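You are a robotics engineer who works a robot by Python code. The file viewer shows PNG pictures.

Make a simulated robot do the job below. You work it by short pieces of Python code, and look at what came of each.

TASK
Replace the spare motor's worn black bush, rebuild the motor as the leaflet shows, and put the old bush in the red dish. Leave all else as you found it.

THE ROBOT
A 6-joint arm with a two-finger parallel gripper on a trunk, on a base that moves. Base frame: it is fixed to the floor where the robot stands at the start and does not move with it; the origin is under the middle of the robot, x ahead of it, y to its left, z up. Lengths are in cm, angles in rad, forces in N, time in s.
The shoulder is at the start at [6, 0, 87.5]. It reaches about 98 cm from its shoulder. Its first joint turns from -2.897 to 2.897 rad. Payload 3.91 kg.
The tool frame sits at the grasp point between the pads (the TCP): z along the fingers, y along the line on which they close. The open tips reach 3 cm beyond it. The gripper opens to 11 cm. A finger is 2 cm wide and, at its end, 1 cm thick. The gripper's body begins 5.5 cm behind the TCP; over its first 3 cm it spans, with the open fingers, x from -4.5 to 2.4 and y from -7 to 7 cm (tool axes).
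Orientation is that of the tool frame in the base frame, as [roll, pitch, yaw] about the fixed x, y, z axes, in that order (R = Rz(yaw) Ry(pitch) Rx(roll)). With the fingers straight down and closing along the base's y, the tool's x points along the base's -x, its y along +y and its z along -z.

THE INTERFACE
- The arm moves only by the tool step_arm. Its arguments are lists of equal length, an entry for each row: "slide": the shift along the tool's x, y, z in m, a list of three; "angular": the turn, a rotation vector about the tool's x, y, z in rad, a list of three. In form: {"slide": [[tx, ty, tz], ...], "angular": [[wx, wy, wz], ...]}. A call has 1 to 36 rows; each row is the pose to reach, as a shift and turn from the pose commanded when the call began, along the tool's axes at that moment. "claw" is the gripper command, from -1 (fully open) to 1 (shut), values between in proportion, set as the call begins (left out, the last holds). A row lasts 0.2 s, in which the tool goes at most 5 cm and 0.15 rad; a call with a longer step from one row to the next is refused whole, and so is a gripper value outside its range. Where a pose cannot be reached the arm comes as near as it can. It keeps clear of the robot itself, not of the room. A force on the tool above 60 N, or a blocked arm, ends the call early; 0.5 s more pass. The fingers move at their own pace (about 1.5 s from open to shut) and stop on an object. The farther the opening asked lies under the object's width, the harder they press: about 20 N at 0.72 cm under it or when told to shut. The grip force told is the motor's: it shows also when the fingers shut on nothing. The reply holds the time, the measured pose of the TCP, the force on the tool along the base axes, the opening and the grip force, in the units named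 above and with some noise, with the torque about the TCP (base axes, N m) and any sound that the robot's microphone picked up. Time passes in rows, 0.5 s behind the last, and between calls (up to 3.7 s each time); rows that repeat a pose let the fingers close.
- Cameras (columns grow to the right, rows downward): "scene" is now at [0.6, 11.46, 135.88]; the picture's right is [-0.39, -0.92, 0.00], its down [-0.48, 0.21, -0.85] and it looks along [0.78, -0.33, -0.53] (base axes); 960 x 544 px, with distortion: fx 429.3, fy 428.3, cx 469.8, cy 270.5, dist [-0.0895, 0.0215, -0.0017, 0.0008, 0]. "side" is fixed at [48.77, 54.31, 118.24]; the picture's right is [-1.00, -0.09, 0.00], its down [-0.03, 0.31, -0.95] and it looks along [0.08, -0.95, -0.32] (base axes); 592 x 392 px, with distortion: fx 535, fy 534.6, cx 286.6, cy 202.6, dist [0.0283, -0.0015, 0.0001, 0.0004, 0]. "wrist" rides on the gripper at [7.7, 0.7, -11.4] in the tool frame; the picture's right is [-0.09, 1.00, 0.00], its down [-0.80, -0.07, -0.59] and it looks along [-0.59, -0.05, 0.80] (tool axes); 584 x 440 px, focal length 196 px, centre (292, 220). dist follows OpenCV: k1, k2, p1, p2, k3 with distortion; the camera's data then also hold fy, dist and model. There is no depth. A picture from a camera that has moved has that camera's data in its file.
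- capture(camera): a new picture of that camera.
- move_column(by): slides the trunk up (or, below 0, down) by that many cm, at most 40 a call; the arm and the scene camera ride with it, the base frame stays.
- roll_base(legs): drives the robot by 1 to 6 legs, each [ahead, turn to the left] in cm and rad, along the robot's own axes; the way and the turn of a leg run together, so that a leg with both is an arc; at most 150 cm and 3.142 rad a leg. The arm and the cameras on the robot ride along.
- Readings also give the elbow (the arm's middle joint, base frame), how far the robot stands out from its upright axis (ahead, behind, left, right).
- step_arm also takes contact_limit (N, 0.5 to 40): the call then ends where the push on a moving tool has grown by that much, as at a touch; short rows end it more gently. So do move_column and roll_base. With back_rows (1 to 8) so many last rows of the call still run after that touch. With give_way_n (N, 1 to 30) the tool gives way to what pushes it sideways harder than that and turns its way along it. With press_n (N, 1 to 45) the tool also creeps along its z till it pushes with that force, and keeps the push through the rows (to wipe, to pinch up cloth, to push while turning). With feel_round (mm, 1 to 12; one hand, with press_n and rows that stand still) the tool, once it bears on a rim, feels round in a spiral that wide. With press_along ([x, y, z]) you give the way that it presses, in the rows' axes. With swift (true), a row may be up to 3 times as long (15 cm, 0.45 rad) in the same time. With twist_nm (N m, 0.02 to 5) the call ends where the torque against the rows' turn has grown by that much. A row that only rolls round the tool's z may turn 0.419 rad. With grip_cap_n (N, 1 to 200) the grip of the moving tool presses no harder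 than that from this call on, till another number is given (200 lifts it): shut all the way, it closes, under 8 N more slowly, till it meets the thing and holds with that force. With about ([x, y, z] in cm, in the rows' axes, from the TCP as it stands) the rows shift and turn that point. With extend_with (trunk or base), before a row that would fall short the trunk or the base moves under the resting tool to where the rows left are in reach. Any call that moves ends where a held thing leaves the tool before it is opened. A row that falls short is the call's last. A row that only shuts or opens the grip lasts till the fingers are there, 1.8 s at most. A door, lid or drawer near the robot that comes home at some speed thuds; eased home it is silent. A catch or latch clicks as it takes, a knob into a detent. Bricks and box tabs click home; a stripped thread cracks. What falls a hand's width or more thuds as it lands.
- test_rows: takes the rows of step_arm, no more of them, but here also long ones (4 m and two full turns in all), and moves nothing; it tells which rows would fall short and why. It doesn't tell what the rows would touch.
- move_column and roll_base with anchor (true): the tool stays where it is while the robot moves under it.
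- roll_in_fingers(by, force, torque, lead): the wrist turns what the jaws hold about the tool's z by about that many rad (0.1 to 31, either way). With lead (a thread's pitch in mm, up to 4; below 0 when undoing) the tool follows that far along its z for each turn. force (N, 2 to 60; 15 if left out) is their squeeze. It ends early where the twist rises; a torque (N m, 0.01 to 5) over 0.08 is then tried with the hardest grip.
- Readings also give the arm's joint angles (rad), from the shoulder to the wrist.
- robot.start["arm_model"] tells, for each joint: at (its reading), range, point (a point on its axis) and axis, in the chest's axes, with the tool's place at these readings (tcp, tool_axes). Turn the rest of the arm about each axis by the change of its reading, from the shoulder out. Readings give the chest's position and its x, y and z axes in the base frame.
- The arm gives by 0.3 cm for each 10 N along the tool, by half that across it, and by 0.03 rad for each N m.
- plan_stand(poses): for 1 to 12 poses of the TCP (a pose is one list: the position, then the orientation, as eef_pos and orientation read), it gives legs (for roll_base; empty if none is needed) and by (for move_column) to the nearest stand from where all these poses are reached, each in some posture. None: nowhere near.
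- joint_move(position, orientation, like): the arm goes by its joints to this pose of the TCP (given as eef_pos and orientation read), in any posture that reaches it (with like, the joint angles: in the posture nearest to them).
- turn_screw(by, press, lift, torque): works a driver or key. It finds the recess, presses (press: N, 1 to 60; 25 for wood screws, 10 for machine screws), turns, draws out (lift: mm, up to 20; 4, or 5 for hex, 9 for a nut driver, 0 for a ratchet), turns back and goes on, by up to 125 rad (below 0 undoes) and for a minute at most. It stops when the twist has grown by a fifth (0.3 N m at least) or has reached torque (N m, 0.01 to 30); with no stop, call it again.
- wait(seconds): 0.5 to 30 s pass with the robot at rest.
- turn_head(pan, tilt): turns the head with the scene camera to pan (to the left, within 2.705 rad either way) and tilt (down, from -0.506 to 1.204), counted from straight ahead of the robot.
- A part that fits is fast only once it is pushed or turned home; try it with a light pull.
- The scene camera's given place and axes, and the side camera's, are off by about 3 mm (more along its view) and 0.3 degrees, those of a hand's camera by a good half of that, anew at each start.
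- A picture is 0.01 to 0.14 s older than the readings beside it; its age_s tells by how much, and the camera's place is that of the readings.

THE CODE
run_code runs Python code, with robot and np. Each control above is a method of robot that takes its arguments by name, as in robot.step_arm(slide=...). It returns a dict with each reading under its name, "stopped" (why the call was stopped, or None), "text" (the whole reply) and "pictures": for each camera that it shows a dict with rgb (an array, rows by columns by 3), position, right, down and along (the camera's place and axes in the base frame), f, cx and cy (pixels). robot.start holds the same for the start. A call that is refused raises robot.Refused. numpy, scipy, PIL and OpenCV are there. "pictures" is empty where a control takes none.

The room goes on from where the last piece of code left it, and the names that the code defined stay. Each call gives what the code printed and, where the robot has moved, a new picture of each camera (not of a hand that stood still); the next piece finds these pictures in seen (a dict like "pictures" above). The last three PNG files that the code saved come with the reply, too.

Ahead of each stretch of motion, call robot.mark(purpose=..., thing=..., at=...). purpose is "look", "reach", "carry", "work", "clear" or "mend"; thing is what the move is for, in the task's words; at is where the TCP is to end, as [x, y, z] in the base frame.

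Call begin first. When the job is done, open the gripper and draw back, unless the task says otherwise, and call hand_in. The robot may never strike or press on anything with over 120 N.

Request:
begin()

```text
The code runs in /workdir/runs/start0.
time_s: 0.0
eef_pos: [29.04, -31.69, 105.14]
orientation: [-3.141, 0.0, 3.14]
force: [0.2, 0.6, -0.2]
moment: [0.02, -0.01, 0.02]
grip_width: 11.0
grip_force: 0.1
joint angles: [0.941, -0.045, 0.0, 1.77, 0.0, 1.417, -0.941]
elbow: [7.38, -1.61, 127.58]
trunk travel left (down, up): [-30.0, 31.0]
robot x, y, heading: [0.09, -0.33, 0.0]
stands out: [34.5, 26.0, 26.3, 38.6]
chest position: [0.05, -0.05, 87.58]
chest axes: [[1.0, 0.0001, 0.0], [-0.0001, 1.0, 0.0], [0.0, 0.0, 1.0]]
head pan, tilt: [-0.405, 0.553]
at 0 s; pictures: scene, wrist, side
```

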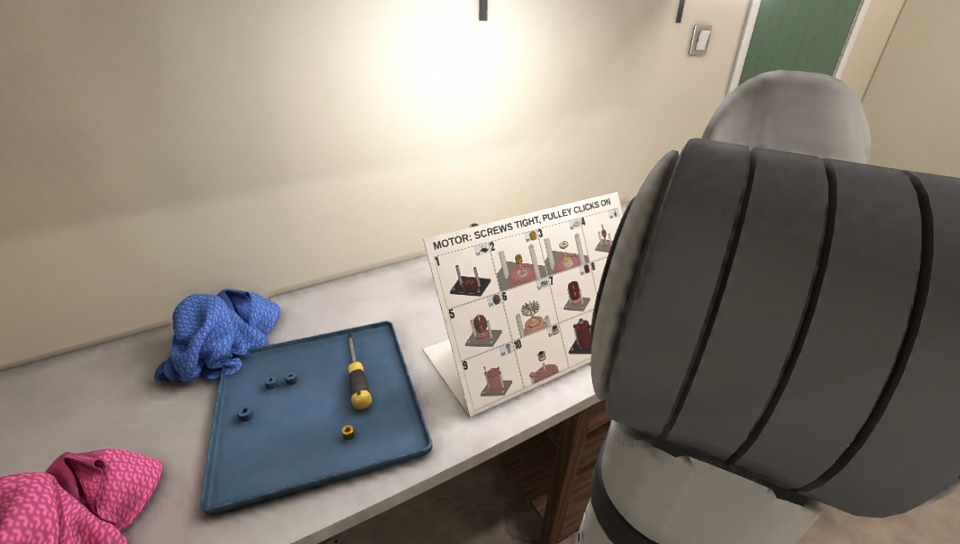

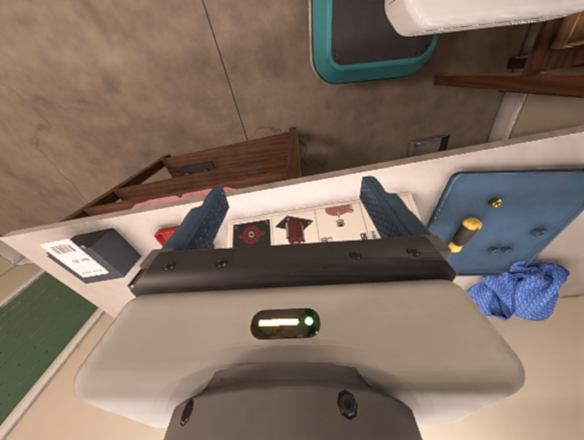

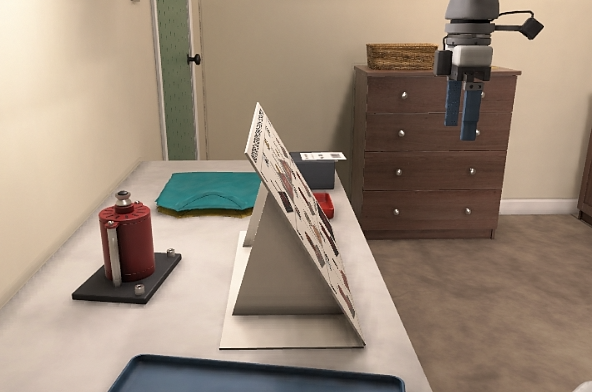

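```python
from PIL import Image
import cv2, json
print(robot.start.keys())
for k,v in robot.start.items():
    if k!='pictures' and k!='text': print(k,v)
for k,p in robot.start['pictures'].items():
    print(k,{a:(b if a!='rgb' else b.shape) for a,b in p.items()})
def crop(p,box,s,name):
    im=Image.fromarray(np.asarray(p['rgb'] if isinstance(p,dict) else p).astype(np.uint8)).crop(box)
    im=im.resize((int(im.width*s),int(im.height*s)),Image.LANCZOS); im.save(name); return name
P=robot.start['pictures']
crop(P['scene'],(410,180,640,420),5,'a.png')
crop(P['side'],(50,160,210,320),6,'b.png')
crop(P['scene'],(190,300,450,520),4,'c.png')
```

```text
dict_keys(['stopped', 'text', 'time_s', 'eef_pos', 'orientation', 'force', 'moment', 'grip_width', 'grip_force', 'joint angles', 'elbow', 'trunk travel left (down, up)', 'robot x, y, heading', 'stands out', 'chest position', 'chest axes', 'head pan, tilt', 'pictures', 'arm_model'])
stopped None
time_s 0.0
eef_pos [29.04, -31.69, 105.14]
orientation [-3.141, 0.0, 3.14]
force [0.2, 0.6, -0.2]
moment [0.02, -0.01, 0.02]
grip_width 11.0
grip_force 0.1
joint angles [0.941, -0.045, 0.0, 1.77, 0.0, 1.417, -0.941]
elbow [7.38, -1.61, 127.58]
trunk travel left (down, up) [-30.0, 31.0]
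robot x, y, heading [0.09, -0.33, 0.0]
stands out [34.5, 26.0, 26.3, 38.6]
chest position [0.05, -0.05, 87.58]
chest axes [[1.0, 0.0001, 0.0], [-0.0001, 1.0, 0.0], [0.0, 0.0, 1.0]]
head pan, tilt [-0.405, 0.553]
arm_model {'at': [0.94143, -0.04468, 0.0, 1.76924, 0.0, 1.41703, -0.94126], 'range': [[-2.86234, 2.86234], [-1.46608, 2.05949], [0.0, 0.0], [0.03491, 2.56563], [-2.86234, 2.86234], [-2.00713, 2.00713], [-3.00197, 3.00197]], 'point': [[6.0, 0.0, -15.98], [6.0, 0.0, 0.02], [5.68, 0.43, 12.0], [7.17, -1.61, 40.14], [14.4, -11.53, 42.07], [29.03, -31.63, 38.22], [29.03, -31.63, 31.22]], 'axis': [[0.0, 0.0, -1.0], [0.8084, 0.5887, 0.0], [0.0, 0.0, 0.0], [0.8084, 0.5887, 0.0], [0.5818, -0.7988, -0.1531], [0.8083, 0.5887, -0.0001], [0.0, -0.0001, -1.0]], 'slides': [False, False, False, False, False, False, False], 'tcp': [29.03, -31.63, 17.72], 'tool_axes': [[-1.0, 0.0, 0.0], [0.0, 1.0, -0.0001], [0.0, -0.0001, -1.0]]}
scene {'position': array([  0.6 ,  11.46, 135.88]), 'right': array([-0.3938, -0.9192,  0.    ]), 'down': array([-0.4836,  0.2072, -0.8504]), 'along': array([ 0.7817, -0.3349, -0.5261]), 'f': 429.3, 'cx': 469.8, 'cy': 270.5, 'fy': 428.3, 'dist': array([-0.0895,  0.0215, -0.0017,  0.0008,  0.    ]), 'model': 'radial', 'age_s': 0.096, 'rgb': (544, 960, 3)}
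wrist {'position': array([ 21.35, -30.98, 116.47]), 'right': array([ 8.94e-02,  9.96e-01, -4.00e-04]), 'down': array([ 0.8012, -0.0716,  0.5941]), 'along': array([ 0.5917, -0.0535, -0.8044]), 'f': 196.4, 'cx': 292.0, 'cy': 220.0, 'age_s': 0.09, 'rgb': (440, 584, 3)}
side {'position': array([ 48.77,  54.31, 118.24]), 'right': array([-0.9963, -0.0859,  0.    ]), 'down': array([-0.0271,  0.3143, -0.9489]), 'along': array([ 0.0815, -0.9454, -0.3155]), 'f': 535.0, 'cx': 286.6, 'cy': 202.6, 'fy': 534.6, 'dist': array([ 0.0283, -0.0015,  0.0001,  0.0004,  0.    ]), 'model': 'radial', 'age_s': 0.065, 'rgb': (392, 592, 3)}
at 0 s; pictures: a.png, b.png, c.png
```

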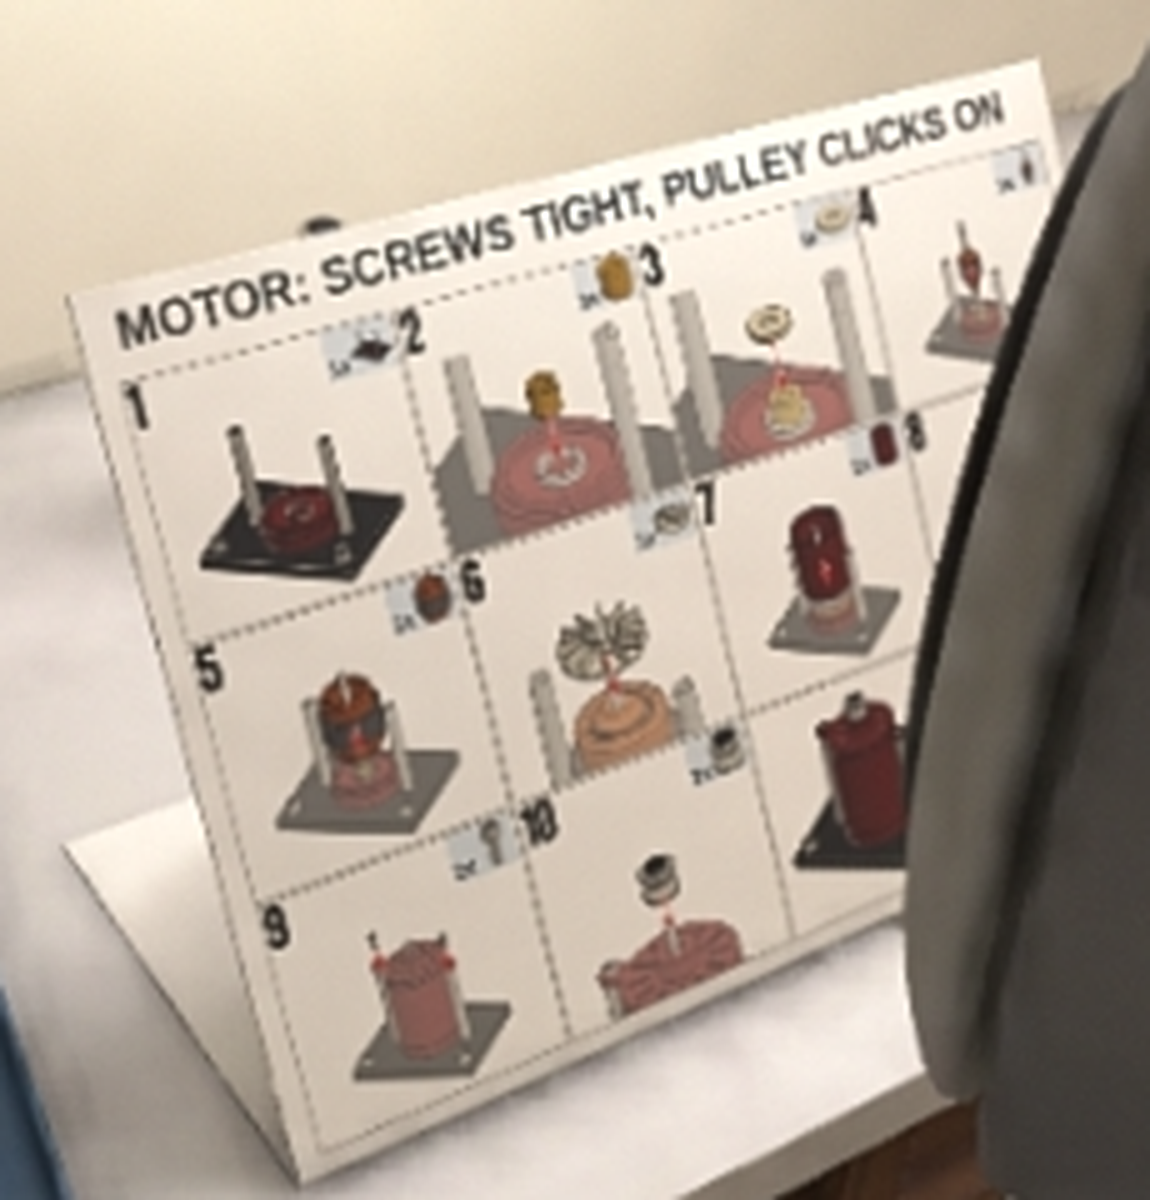

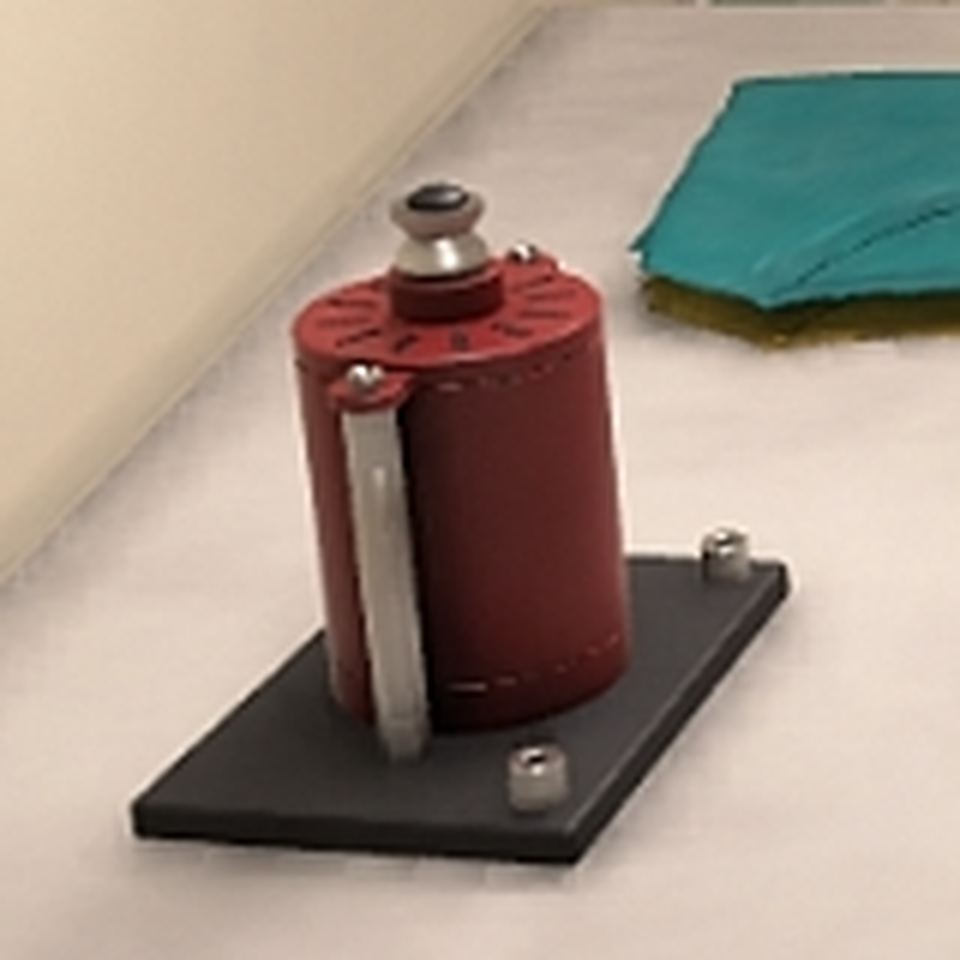

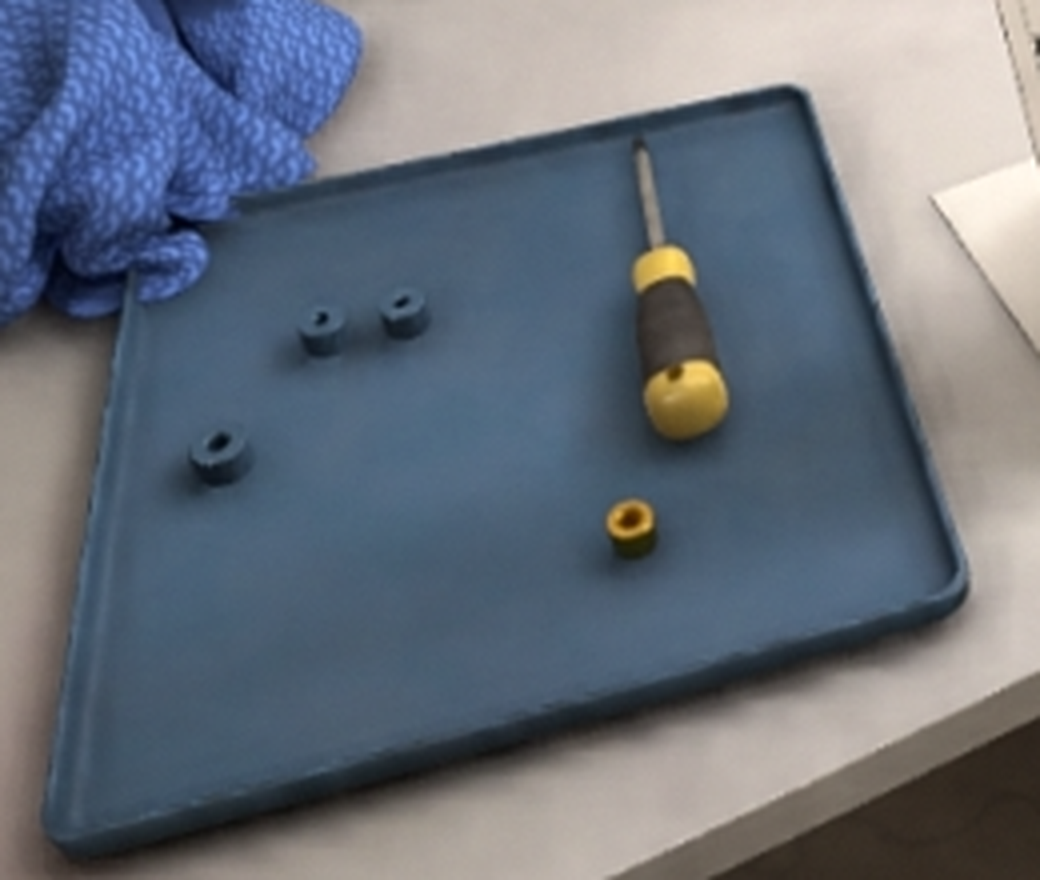

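```python
from scipy.spatial.transform import Rotation as Rot
np.set_printoptions(precision=3,suppress=True,linewidth=160)
def camR(p): return np.stack([p['right'],p['down'],p['along']],1).astype(float)
def Kd(p):
    K=np.array([[p['f'],0,p['cx']],[0,p.get('fy',p['f']),p['cy']],[0,0,1.]]); d=np.array(p.get('dist',np.zeros(5)),float); return K,d
def ray(p,uv):
    K,d=Kd(p)
    n=cv2.undistortPointsIter(np.array([[uv]],float),K,d,None,None,(3,50,1e-9))[0,0]
    v=camR(p)@np.array([n[0],n[1],1]); return np.array(p['position'],float),v/np.linalg.norm(v)
def proj(p,X):
    K,d=Kd(p); X=np.atleast_2d(np.array(X,float))
    c=(X-np.array(p['position']))@np.linalg.inv(camR(p)).T
    return cv2.projectPoints(c.reshape(-1,1,3),np.zeros(3),np.zeros(3),K,d)[0].reshape(-1,2).squeeze()
def onz(p,uv,z):
    o,v=ray(p,uv); return o+v*(z-o[2])/v[2]
def tri(*obs):
    A=np.zeros((3,3));b=np.zeros(3);rs=[]
    for p,uv in obs:
        o,v=ray(p,uv);M=np.eye(3)-np.outer(v,v);A+=M;b+=M@o;rs.append((o,M))
    X=np.linalg.solve(A,b); return X,[round(float(np.linalg.norm(M@(X-o))),2) for o,M in rs]
def avg(cam,n=6):
    ims=[];
    for i in range(n):
        r=robot.capture(camera=cam); p=r['pictures'][cam]; ims.append(np.asarray(p['rgb'],float))
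    p=dict(p); p['rgb']=np.clip(np.mean(ims,0),0,255).astype(np.uint8); return p
S0=P['scene'];D0=P['side'];W0=P['wrist']
print('leaflet base near front corner',tri((S0,(470,416)),(D0,(365,346))))
print('leaflet base near back corner',tri((S0,(422.5,349)),(D0,(219,348))))
print('leaflet top near',tri((S0,(423.5,239)),(D0,(245,153))))
print('leaflet top far',tri((S0,(618,192)),(D0,(259,102))))
print('pulley top',tri((S0,(474.5,225)),(D0,(123,193))))
print('tray corner',tri((S0,(390,321.5)),(D0,(137,356))))
print('bush',tri((S0,(347.7,430)),(W0,(496,202))))
crop(W0,(0,120,300,330),4,'a.png')
crop(W0,(300,120,584,330),4,'b.png')
crop(D0,(140,90,400,360),4,'c.png')
```

```text
leaflet base near front corner (array([43.804, -7.066, 78.312]), [0.06, 0.06])
leaflet base near back corner (array([62.722, -4.985, 78.251]), [0.01, 0.01])
leaflet top near (array([ 58.817,  -5.524, 104.321]), [0.16, 0.16])
leaflet top far (array([ 62.879, -47.533, 104.423]), [0.16, 0.16])
pulley top (array([ 81.727, -24.477,  93.001]), [0.2, 0.2])
tray corner (array([72.145, -0.926, 79.396]), [0.12, 0.12])
bush (array([48.144, 12.206, 78.968]), [0.1, 0.1])
at 0 s; pictures: a.png, b.png, c.png
```

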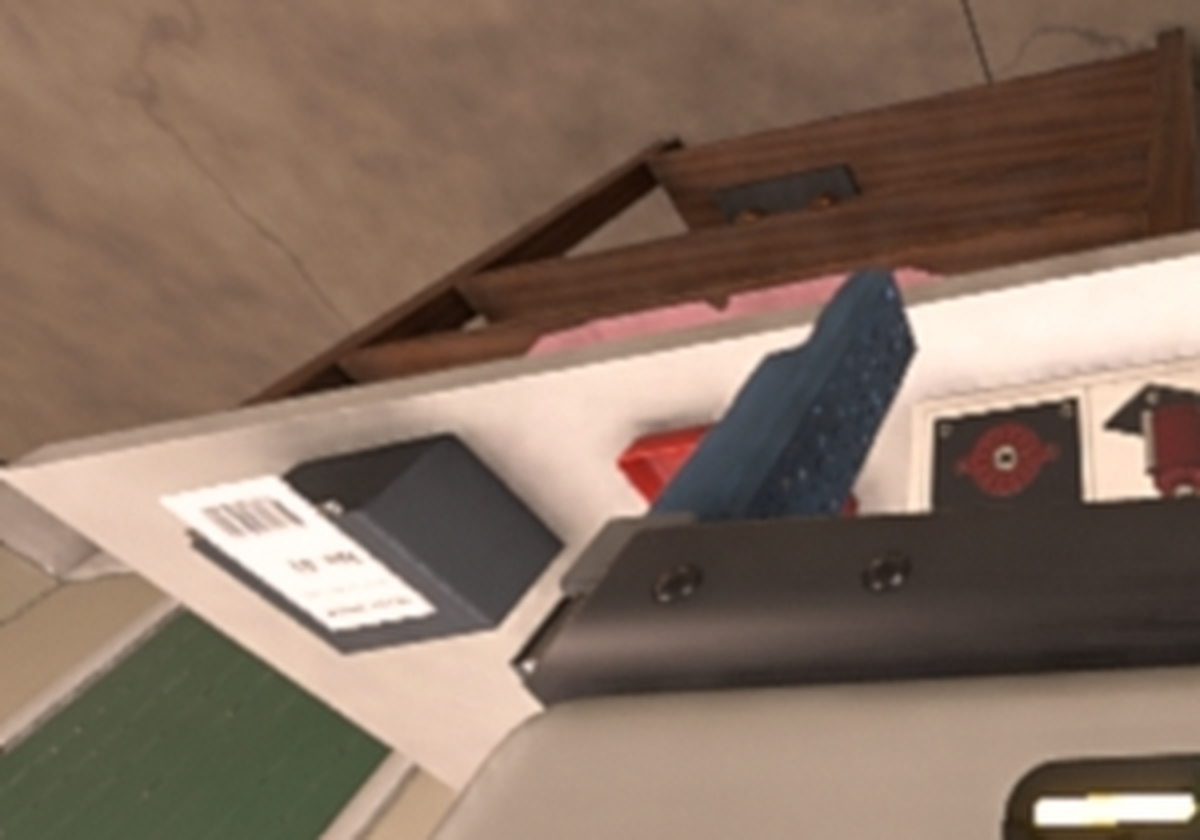

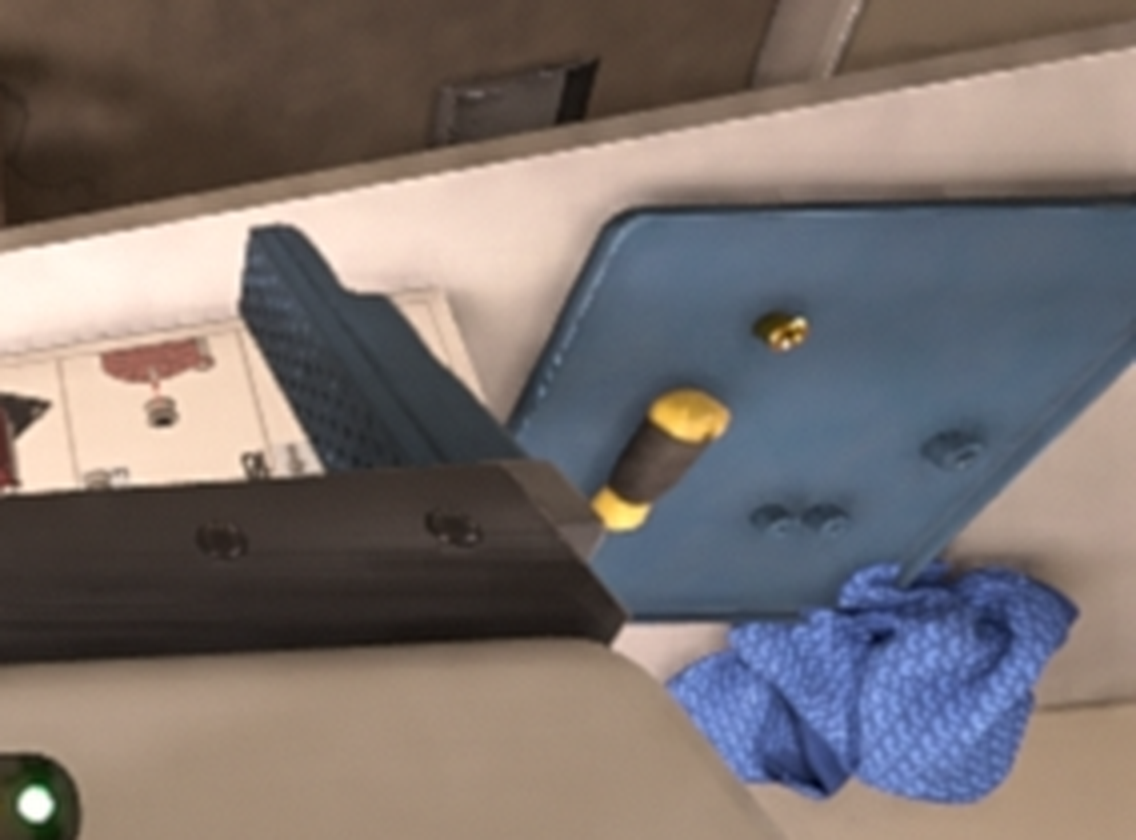

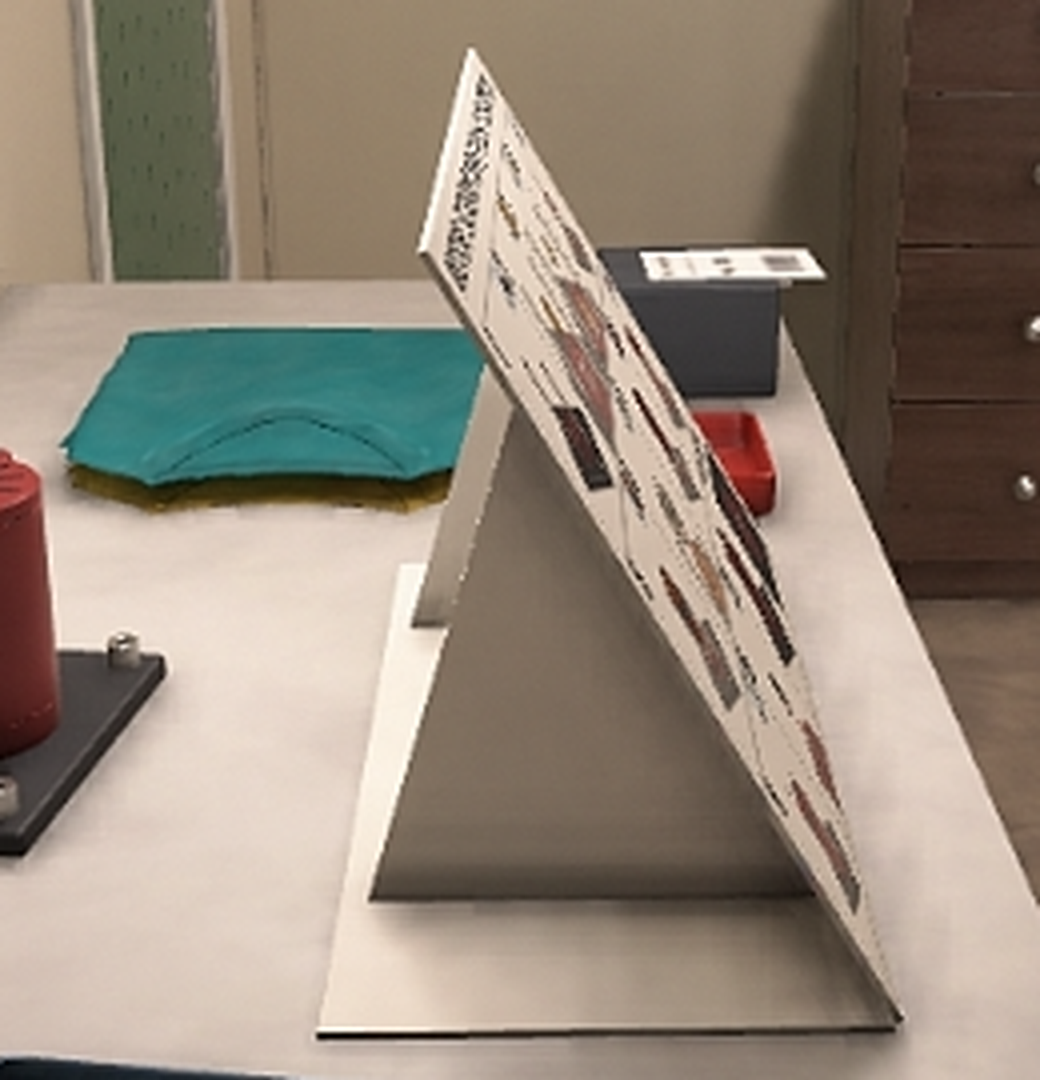

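```python
ZT=78.0
print('dish side corners', onz(D0,(334,211),80.5), onz(D0,(329,193),80.5), onz(D0,(333,218),78))
print('dish wrist corner', onz(W0,(154,235.5),80.5), onz(W0,(213,246),80.5))
print('dish tri',tri((D0,(329,193)),(W0,(154.5,235.5))))
print('table edge', onz(S0,(300,544),78), onz(S0,(590,395),78), onz(W0,(2,237),78), onz(W0,(584,135),78),onz(D0,(432,391),78),onz(D0,(336,165),78))
print('wall', onz(S0,(0,372),78), onz(S0,(420,258),78), onz(D0,(0,310),78),onz(D0,(143,161),78))
print('shelf foot', onz(W0,(295,128),0), onz(W0,(167,156),0), onz(W0,(437,77),0))
for z in (15,20,25,30): print('base corner',z, onz(W0,(313,60),z), onz(W0,(345,84),z), onz(W0,(430,62),z))
print('tray', [onz(S0,uv,79.3) for uv in [(390,321.5),(433,448),(203,512),(222,366)]])
print('driver', onz(S0,(350,335),79), onz(S0,(356,363),79.8), onz(S0,(362,407),79.9))
print('sockets', [onz(S0,uv,79.5) for uv in [(270.5,379.5),(291,375.5),(244.7,410.7)]])
print('plate', [onz(D0,uv,79) for uv in [(72,293.5),(145,299),(181.5,254)]])
S0a=avg('scene');D0a=avg('side');W0a=avg('wrist')
crop(D0a,(60,175,200,315),8,'a.png')
crop(S0a,(420,390,640,544),4,'b.png')
crop(W0a,(230,0,584,180),3,'c.png')
```

```text
dish side corners [ 47.951 -53.982  80.5  ] [ 49.156 -66.808  80.5  ] [ 48.106 -56.471  78.   ]
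dish wrist corner [ 49.477 -67.033  80.5  ] [ 54.158 -53.963  80.5  ]
dish tri (array([ 49.232, -66.658,  80.642]), [0.12, 0.12])
table edge [33.258 21.37  78.   ] [ 39.839 -28.366  78.   ] [  48.4   -109.229   78.   ] [35.036 21.84  78.   ] [36.528  0.997 78.   ] [  47.388 -103.458   78.   ]
wall [87.692 75.157 78.   ] [ 97.774 -15.578  78.   ] [ 97.061 -12.467  78.   ] [ 107.105 -103.256   78.   ]
shelf foot [ 44.775 -31.491   0.   ] [  53.302 -108.5      0.   ] [28.348 38.112  0.   ]
base corner 15 [ 17.298 -22.213  15.   ] [26.443 -8.877 15.   ] [22.138 24.709 15.   ]
base corner 20 [ 17.498 -22.645  20.   ] [26.192 -9.966 20.   ] [22.1   21.965 20.   ]
base corner 25 [ 17.697 -23.077  25.   ] [ 25.941 -11.055  25.   ] [22.061 19.221 25.   ]
base corner 30 [ 17.897 -23.509  30.   ] [ 25.69  -12.144  30.   ] [22.022 16.477 30.   ]
tray [array([72.445, -1.003, 79.3  ]), array([39.722,  0.778, 79.3  ]), array([41.564, 33.2  , 79.3  ]), array([71.426, 32.055, 79.3  ])]
driver [71.664  7.626 79.   ] [62.153  8.076 79.8  ] [51.25   9.157 79.9  ]
sockets [array([64.065, 23.344, 79.5  ]), array([63.718, 19.755, 79.5  ]), array([58.099, 27.741, 79.5  ])]
plate [array([ 87.896, -16.412,  79.   ]), array([ 76.186, -15.608,  79.   ]), array([ 75.251, -32.385,  79.   ])]
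at 0 s; pictures: a.png, b.png, c.png
```

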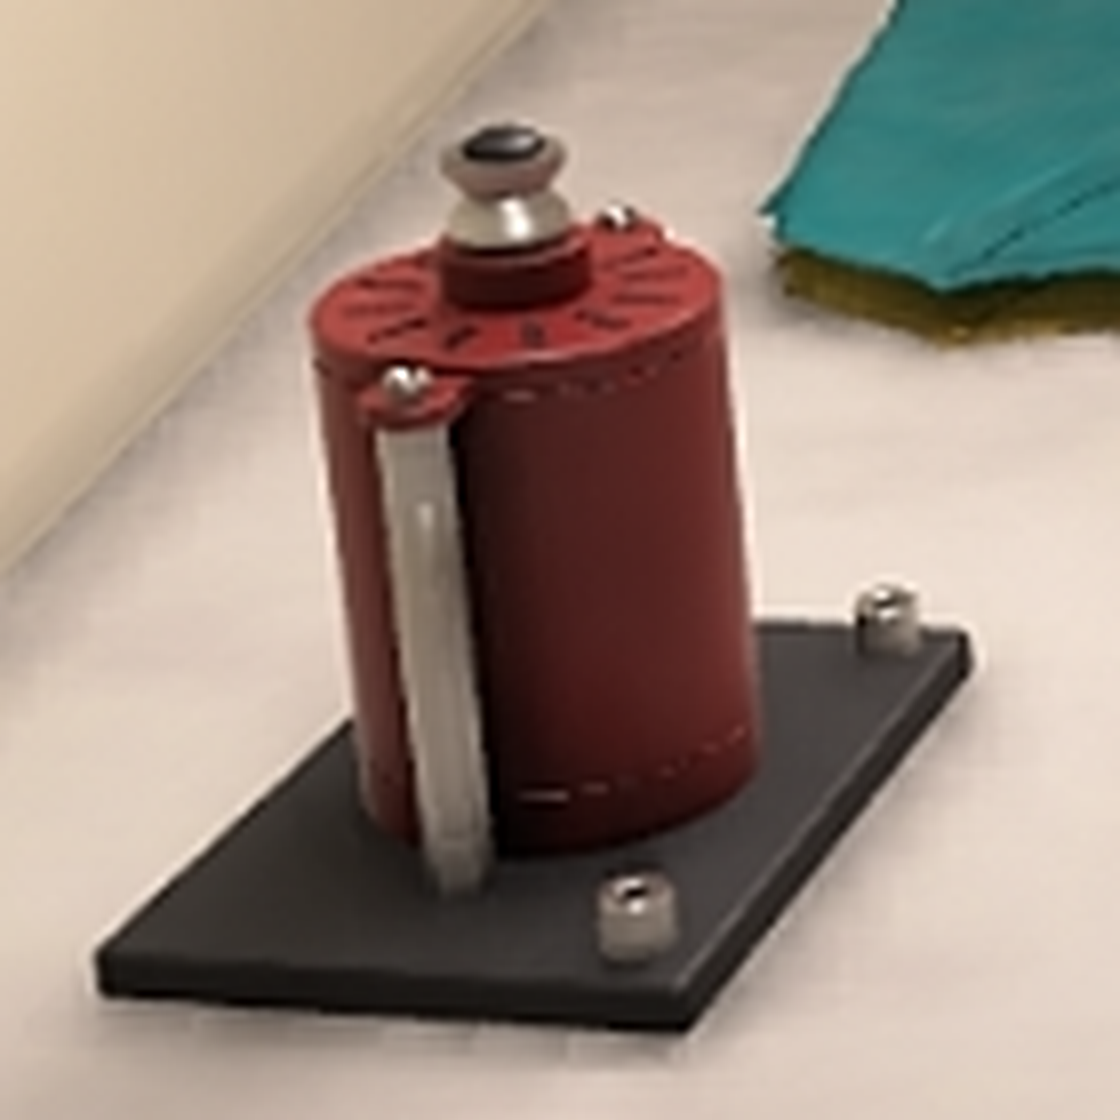

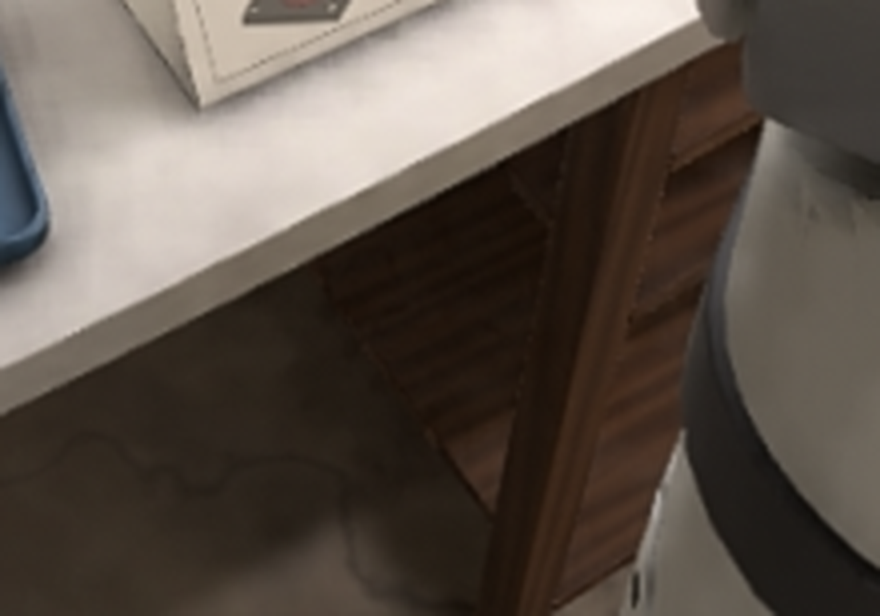

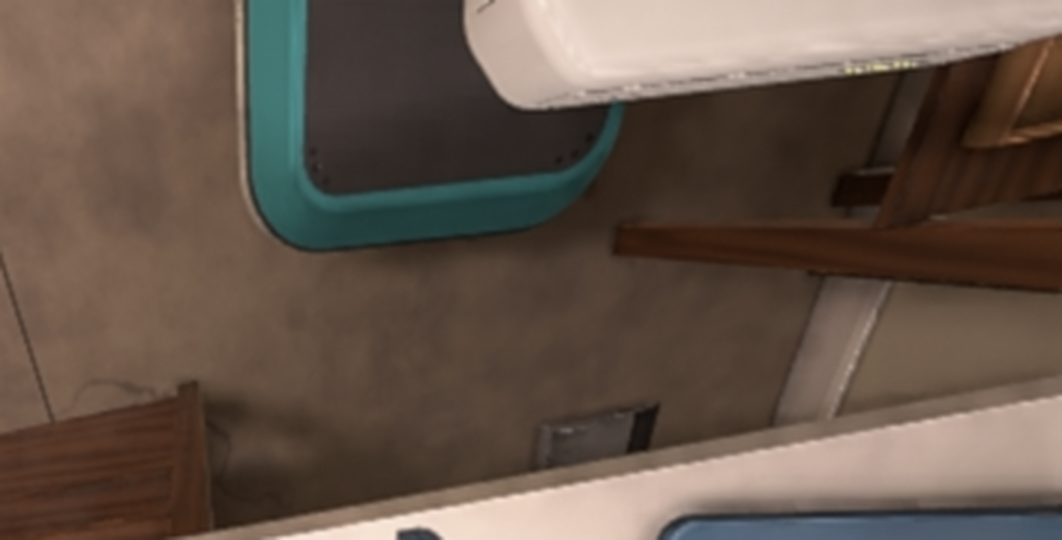

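```python
AM=robot.start['arm_model']
from scipy.optimize import least_squares
def fk(q,chest=np.zeros(3),A=np.eye(3)):
    R=np.eye(3);t=np.zeros(3);pts=[]
    for i in range(7):
        p=np.array(AM['point'][i]);a=np.array(AM['axis'][i])
        pts.append(R@p+t)
        if np.linalg.norm(a)<0.5: continue
        Ri=Rot.from_rotvec(a/np.linalg.norm(a)*(q[i]-AM['at'][i])).as_matrix()
        t=R@(p-Ri@p)+t;R=R@Ri
    return A@(R@np.array(AM['tcp'])+t)+chest, A@R@np.array(AM['tool_axes']).T, [A@p+chest for p in pts]
def ik(pos,R,q0,chest,A=np.eye(3)):
    idx=[0,1,3,4,5,6]
    def f(x):
        q=np.zeros(7);q[idx]=x;p,Rr,_=fk(q,chest,A)
        return np.r_[p-pos,20*Rot.from_matrix(Rr@R.T).as_rotvec()]
    s=least_squares(f,np.array(q0)[idx]);q=np.zeros(7);q[idx]=s.x;return q,float(np.linalg.norm(s.fun))
def Rdown(phi):
    # fingers down; tool x (camera side) points along angle phi in the base xy plane
    x=np.array([np.cos(phi),np.sin(phi),0]);z=np.array([0,0,-1.]);return np.stack([x,np.cross(z,x),z],1)
def Rpitch(head,th):
    # fingers along heading 'head', pitched th below level, camera on top
    z=np.array([np.cos(head)*np.cos(th),np.sin(head)*np.cos(th),-np.sin(th)]);x=np.array([np.cos(head)*np.sin(th),np.sin(head)*np.sin(th),np.cos(th)])
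    return np.stack([x,np.cross(z,x),z],1)
for ch in ([11,0,117.],[11,0,110.]):
  ch=np.array(ch);print(ch)
  for nm,pos,R in [('motor low -y',[81.7,-24.5,84],Rdown(-np.pi/2)),('motor low +y',[81.7,-24.5,84],Rdown(np.pi/2)),('motor hi',[81.7,-24.5,110],Rdown(-np.pi/2)),('motor cam front',[81.7,-24.5,96],Rdown(np.pi)),('motor cam wall',[81.7,-24.5,96],Rdown(0)),('dish',[53,-60.5,84],Rdown(-np.pi/2)),('socket',[58,27.7,86],Rdown(-np.pi/2)),('park',[84,5,84],Rdown(-np.pi/2)),('park',[84,-45,84],Rdown(-np.pi/2)),('driver',[54,9,80.6],Rpitch(-0.08,0.35))]:
    q,e=ik(np.array(pos,float),R,[0.3,0.8,0,1.2,0,1.0 if nm!='driver' else -0.8,0],ch)
    print(nm,q,round(e,2),fk(q,ch)[2][3])
```

```text
[ 11.   0. 117.]
motor low -y [ 0.362  1.243  0.     1.057  0.     0.842 -1.933] 0.0 [ 53.545 -13.839 126.323]
motor low +y [0.362 1.243 0.    1.057 0.    0.841 1.209] 0.0 [ 53.544 -13.839 126.326]
motor hi [ 0.362  0.877  0.     1.046  0.     1.219 -1.933] 0.0 [ 48.007 -11.742 139.698]
motor cam front [ 0.362  1.039  0.     1.124  0.     0.978 -0.362] 0.0 [ 51.032 -12.888 134.03 ]
motor cam wall [0.362 1.039 0.    1.125 0.    0.978 2.78 ] 0.0 [ 51.032 -12.887 134.031]
dish [ 1.034  1.277  0.     0.98   0.     0.885 -2.605] 0.0 [ 37.133 -33.834 124.989]
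socket [-0.594  0.872  0.     1.914 -0.     0.356 -0.976] 0.0 [ 44.383  18.5   139.856]
park [-0.074  1.193  0.     1.172  0.     0.776 -1.496] 0.0 [ 55.463   2.87  128.243]
park [ 0.591  1.636  0.     0.196  0.     1.202 -2.162] 3.05 [ 49.922 -22.112 110.636]
driver [-0.535  1.419  0.     2.374  0.585 -1.764 -2.777] 0.0 [ 51.507  20.431 119.346]
[ 11.   0. 110.]
motor low -y [ 0.362  1.117  0.     1.112  0.     0.912 -1.933] 0.0 [ 52.17  -13.318 124.136]
motor low +y [0.362 1.117 0.    1.112 0.    0.912 1.209] 0.0 [ 52.169 -13.318 124.139]
motor hi [ 0.362  0.835  0.     0.935  0.     1.373 -1.933] 0.0 [ 47.087 -11.394 134.073]
motor cam front [ 0.362  0.947  0.     1.107  0.     1.088 -0.362] 0.0 [ 49.416 -12.276 130.32 ]
motor cam wall [0.362 0.947 0.    1.107 0.    1.088 2.78 ] 0.0 [ 49.416 -12.275 130.321]
dish [ 1.034  1.151  0.     1.038  0.     0.952 -2.605] 0.0 [ 36.464 -32.71  122.856]
socket [-0.594  0.718  0.     1.947 -0.     0.476 -0.976] 0.0 [ 41.166  16.326 137.643]
park [-0.074  1.067  0.     1.222  0.     0.852 -1.496] 0.0 [ 53.75    2.742 126.005]
park [ 0.591  1.547  0.     0.196  0.     1.31  -2.162] 2.48 [ 50.262 -22.341 107.176]
driver [-0.535  1.224  0.     2.531  0.581 -1.733 -2.798] 0.0 [ 50.469  19.817 120.053]
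at 0 s; pictures: none, as the robot has not moved
```

```python
robot.mark(purpose='reach',thing='pulley of the spare motor',at=[40,-31.7,134.5])
r=robot.move_column(by=29.5);print(r['text'])
r=robot.roll_base(legs=[[11.5,0]]);print(r['text'])
r=robot.turn_head(pan=-0.25,tilt=0.95);print(r['text'])
```

```text
time_s: 4.2
eef_pos: [29.06, -31.69, 134.61]
orientation: [-3.141, 0.0, 3.14]
force: [0.3, 0.4, 1.1]
moment: [0.03, 0.02, -0.01]
grip_width: 11.0
grip_force: 0.0
joint angles: [0.942, -0.045, 0.0, 1.77, 0.0, 1.417, -0.941]
elbow: [7.29, -1.69, 156.96]
trunk travel left (down, up): [-59.5, 1.5]
robot x, y, heading: [0.09, -0.33, 0.0]
stands out: [34.4, 26.0, 26.3, 38.6]
chest position: [0.03, 0.04, 117.06]
chest axes: [[1.0, 0.0001, 0.0], [-0.0001, 1.0, 0.0], [0.0, 0.0, 1.0]]
head pan, tilt: [-0.405, 0.553]
time_s: 6.0
eef_pos: [40.45, -31.71, 134.59]
orientation: [-3.141, 0.0, 3.14]
force: [0.5, 0.4, -0.4]
moment: [-0.02, -0.01, -0.01]
grip_width: 11.0
grip_force: 0.1
joint angles: [0.941, -0.045, 0.0, 1.77, 0.0, 1.417, -0.941]
elbow: [18.61, -1.8, 156.74]
trunk travel left (down, up): [-59.5, 1.5]
robot x, y, heading: [11.36, -0.15, -0.001]
stands out: [34.4, 26.0, 26.3, 38.6]
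chest position: [11.36, 0.07, 117.0]
chest axes: [[1.0, -0.0001, 0.0003], [0.0001, 1.0, 0.0], [-0.0003, 0.0, 1.0]]
head pan, tilt: [-0.405, 0.553]
time_s: 7.3
eef_pos: [40.48, -31.71, 134.59]
orientation: [-3.141, 0.0, 3.14]
force: [0.3, -0.3, -0.4]
moment: [0.01, 0.0, 0.0]
grip_width: 11.0
grip_force: 0.0
joint angles: [0.941, -0.045, 0.0, 1.768, 0.0, 1.417, -0.941]
elbow: [18.61, -1.8, 156.74]
trunk travel left (down, up): [-59.5, 1.5]
robot x, y, heading: [11.35, -0.15, -0.001]
stands out: [34.5, 26.0, 26.3, 38.6]
chest position: [11.38, 0.07, 117.0]
chest axes: [[1.0, -0.0001, 0.0], [0.0001, 1.0, 0.0], [0.0, 0.0, 1.0]]
head pan, tilt: [-0.248, 0.949]
at 7 s; pictures: scene, wrist, side
```

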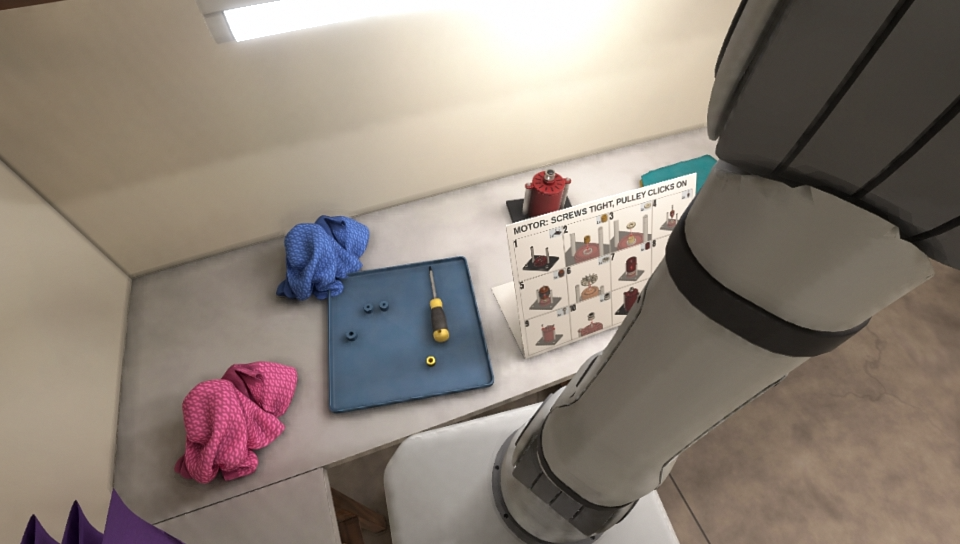

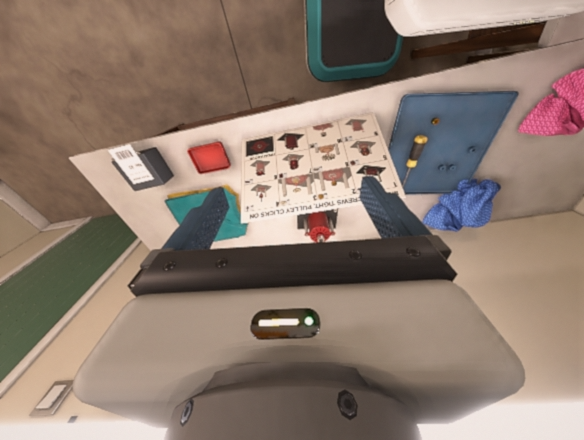

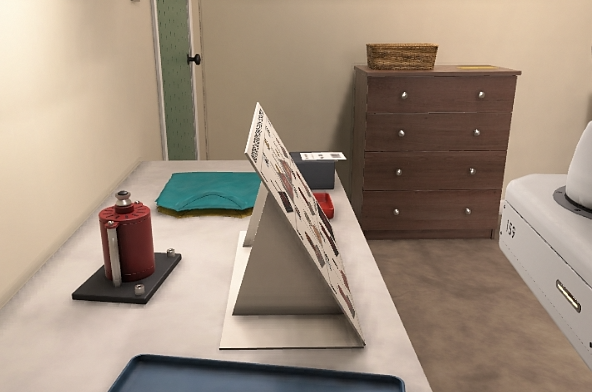

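```python
S1=avg('scene');W1=avg('wrist');D1=avg('side')
print(S1['position'],S1['along'])
def onwall(p,uv):
    o,v=ray(p,uv); n=np.array([0.994,0.11,0]); return o+v*((np.array([97.77,-15.58,0])-o)@n)/(v@n)
print('lamp bracket',onwall(S0,(483,18)),onwall(S1,(218,42)),onwall(S1,(205,12)))
print('trunk', tri((S1,(412,435)),(D1,(505,200))), tri((W1,(398,36)),(D1,(510,182))))
for z in (90,95,100): print(z,onz(S1,(412,435),z),onz(S1,(540,403),z),onz(S1,(385,475),z))
print('dish',[onz(W1,uv,80.6) for uv in [(188,148),(221,141),(229,165),(200,173)]])
print('pulley',tri((S1,(549.5,172)),(D1,(123,193)),(W1,(321.5,239.5))))
crop(W1,(230,100,400,250),7,'a.png')
crop(S1,(490,155,710,360),5,'b.png')
crop(S1,(320,250,500,420),6,'c.png')
```

```text
[ 10.82  13.21 162.1 ] [ 0.564 -0.143 -0.813]
lamp bracket [ 99.835 -34.239 134.861] [ 91.916  37.321 128.044] [ 91.921  37.278 133.044]
trunk (array([ 31.307,  15.365, 104.344]), [4.55, 4.55]) (array([ 27.901, -11.715,  99.563]), [1.11, 1.11])
90 [30.918 17.908 90.   ] [30.866 -4.228 90.   ] [25.761 23.162 90.   ]
95 [29.524 17.582 95.   ] [29.476 -3.019 95.   ] [24.725 22.472 95.   ]
100 [ 28.13   17.256 100.   ] [ 28.086  -1.809 100.   ] [ 23.689  21.782 100.   ]
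dish [array([ 48.911, -66.338,  80.6  ]), array([ 47.716, -54.967,  80.6  ]), array([ 55.674, -54.617,  80.6  ]), array([ 57.621, -65.59 ,  80.6  ])]
pulley (array([ 81.76 , -24.432,  92.956]), [0.33, 0.18, 0.15])
at 7 s; pictures: a.png, b.png, c.png
```

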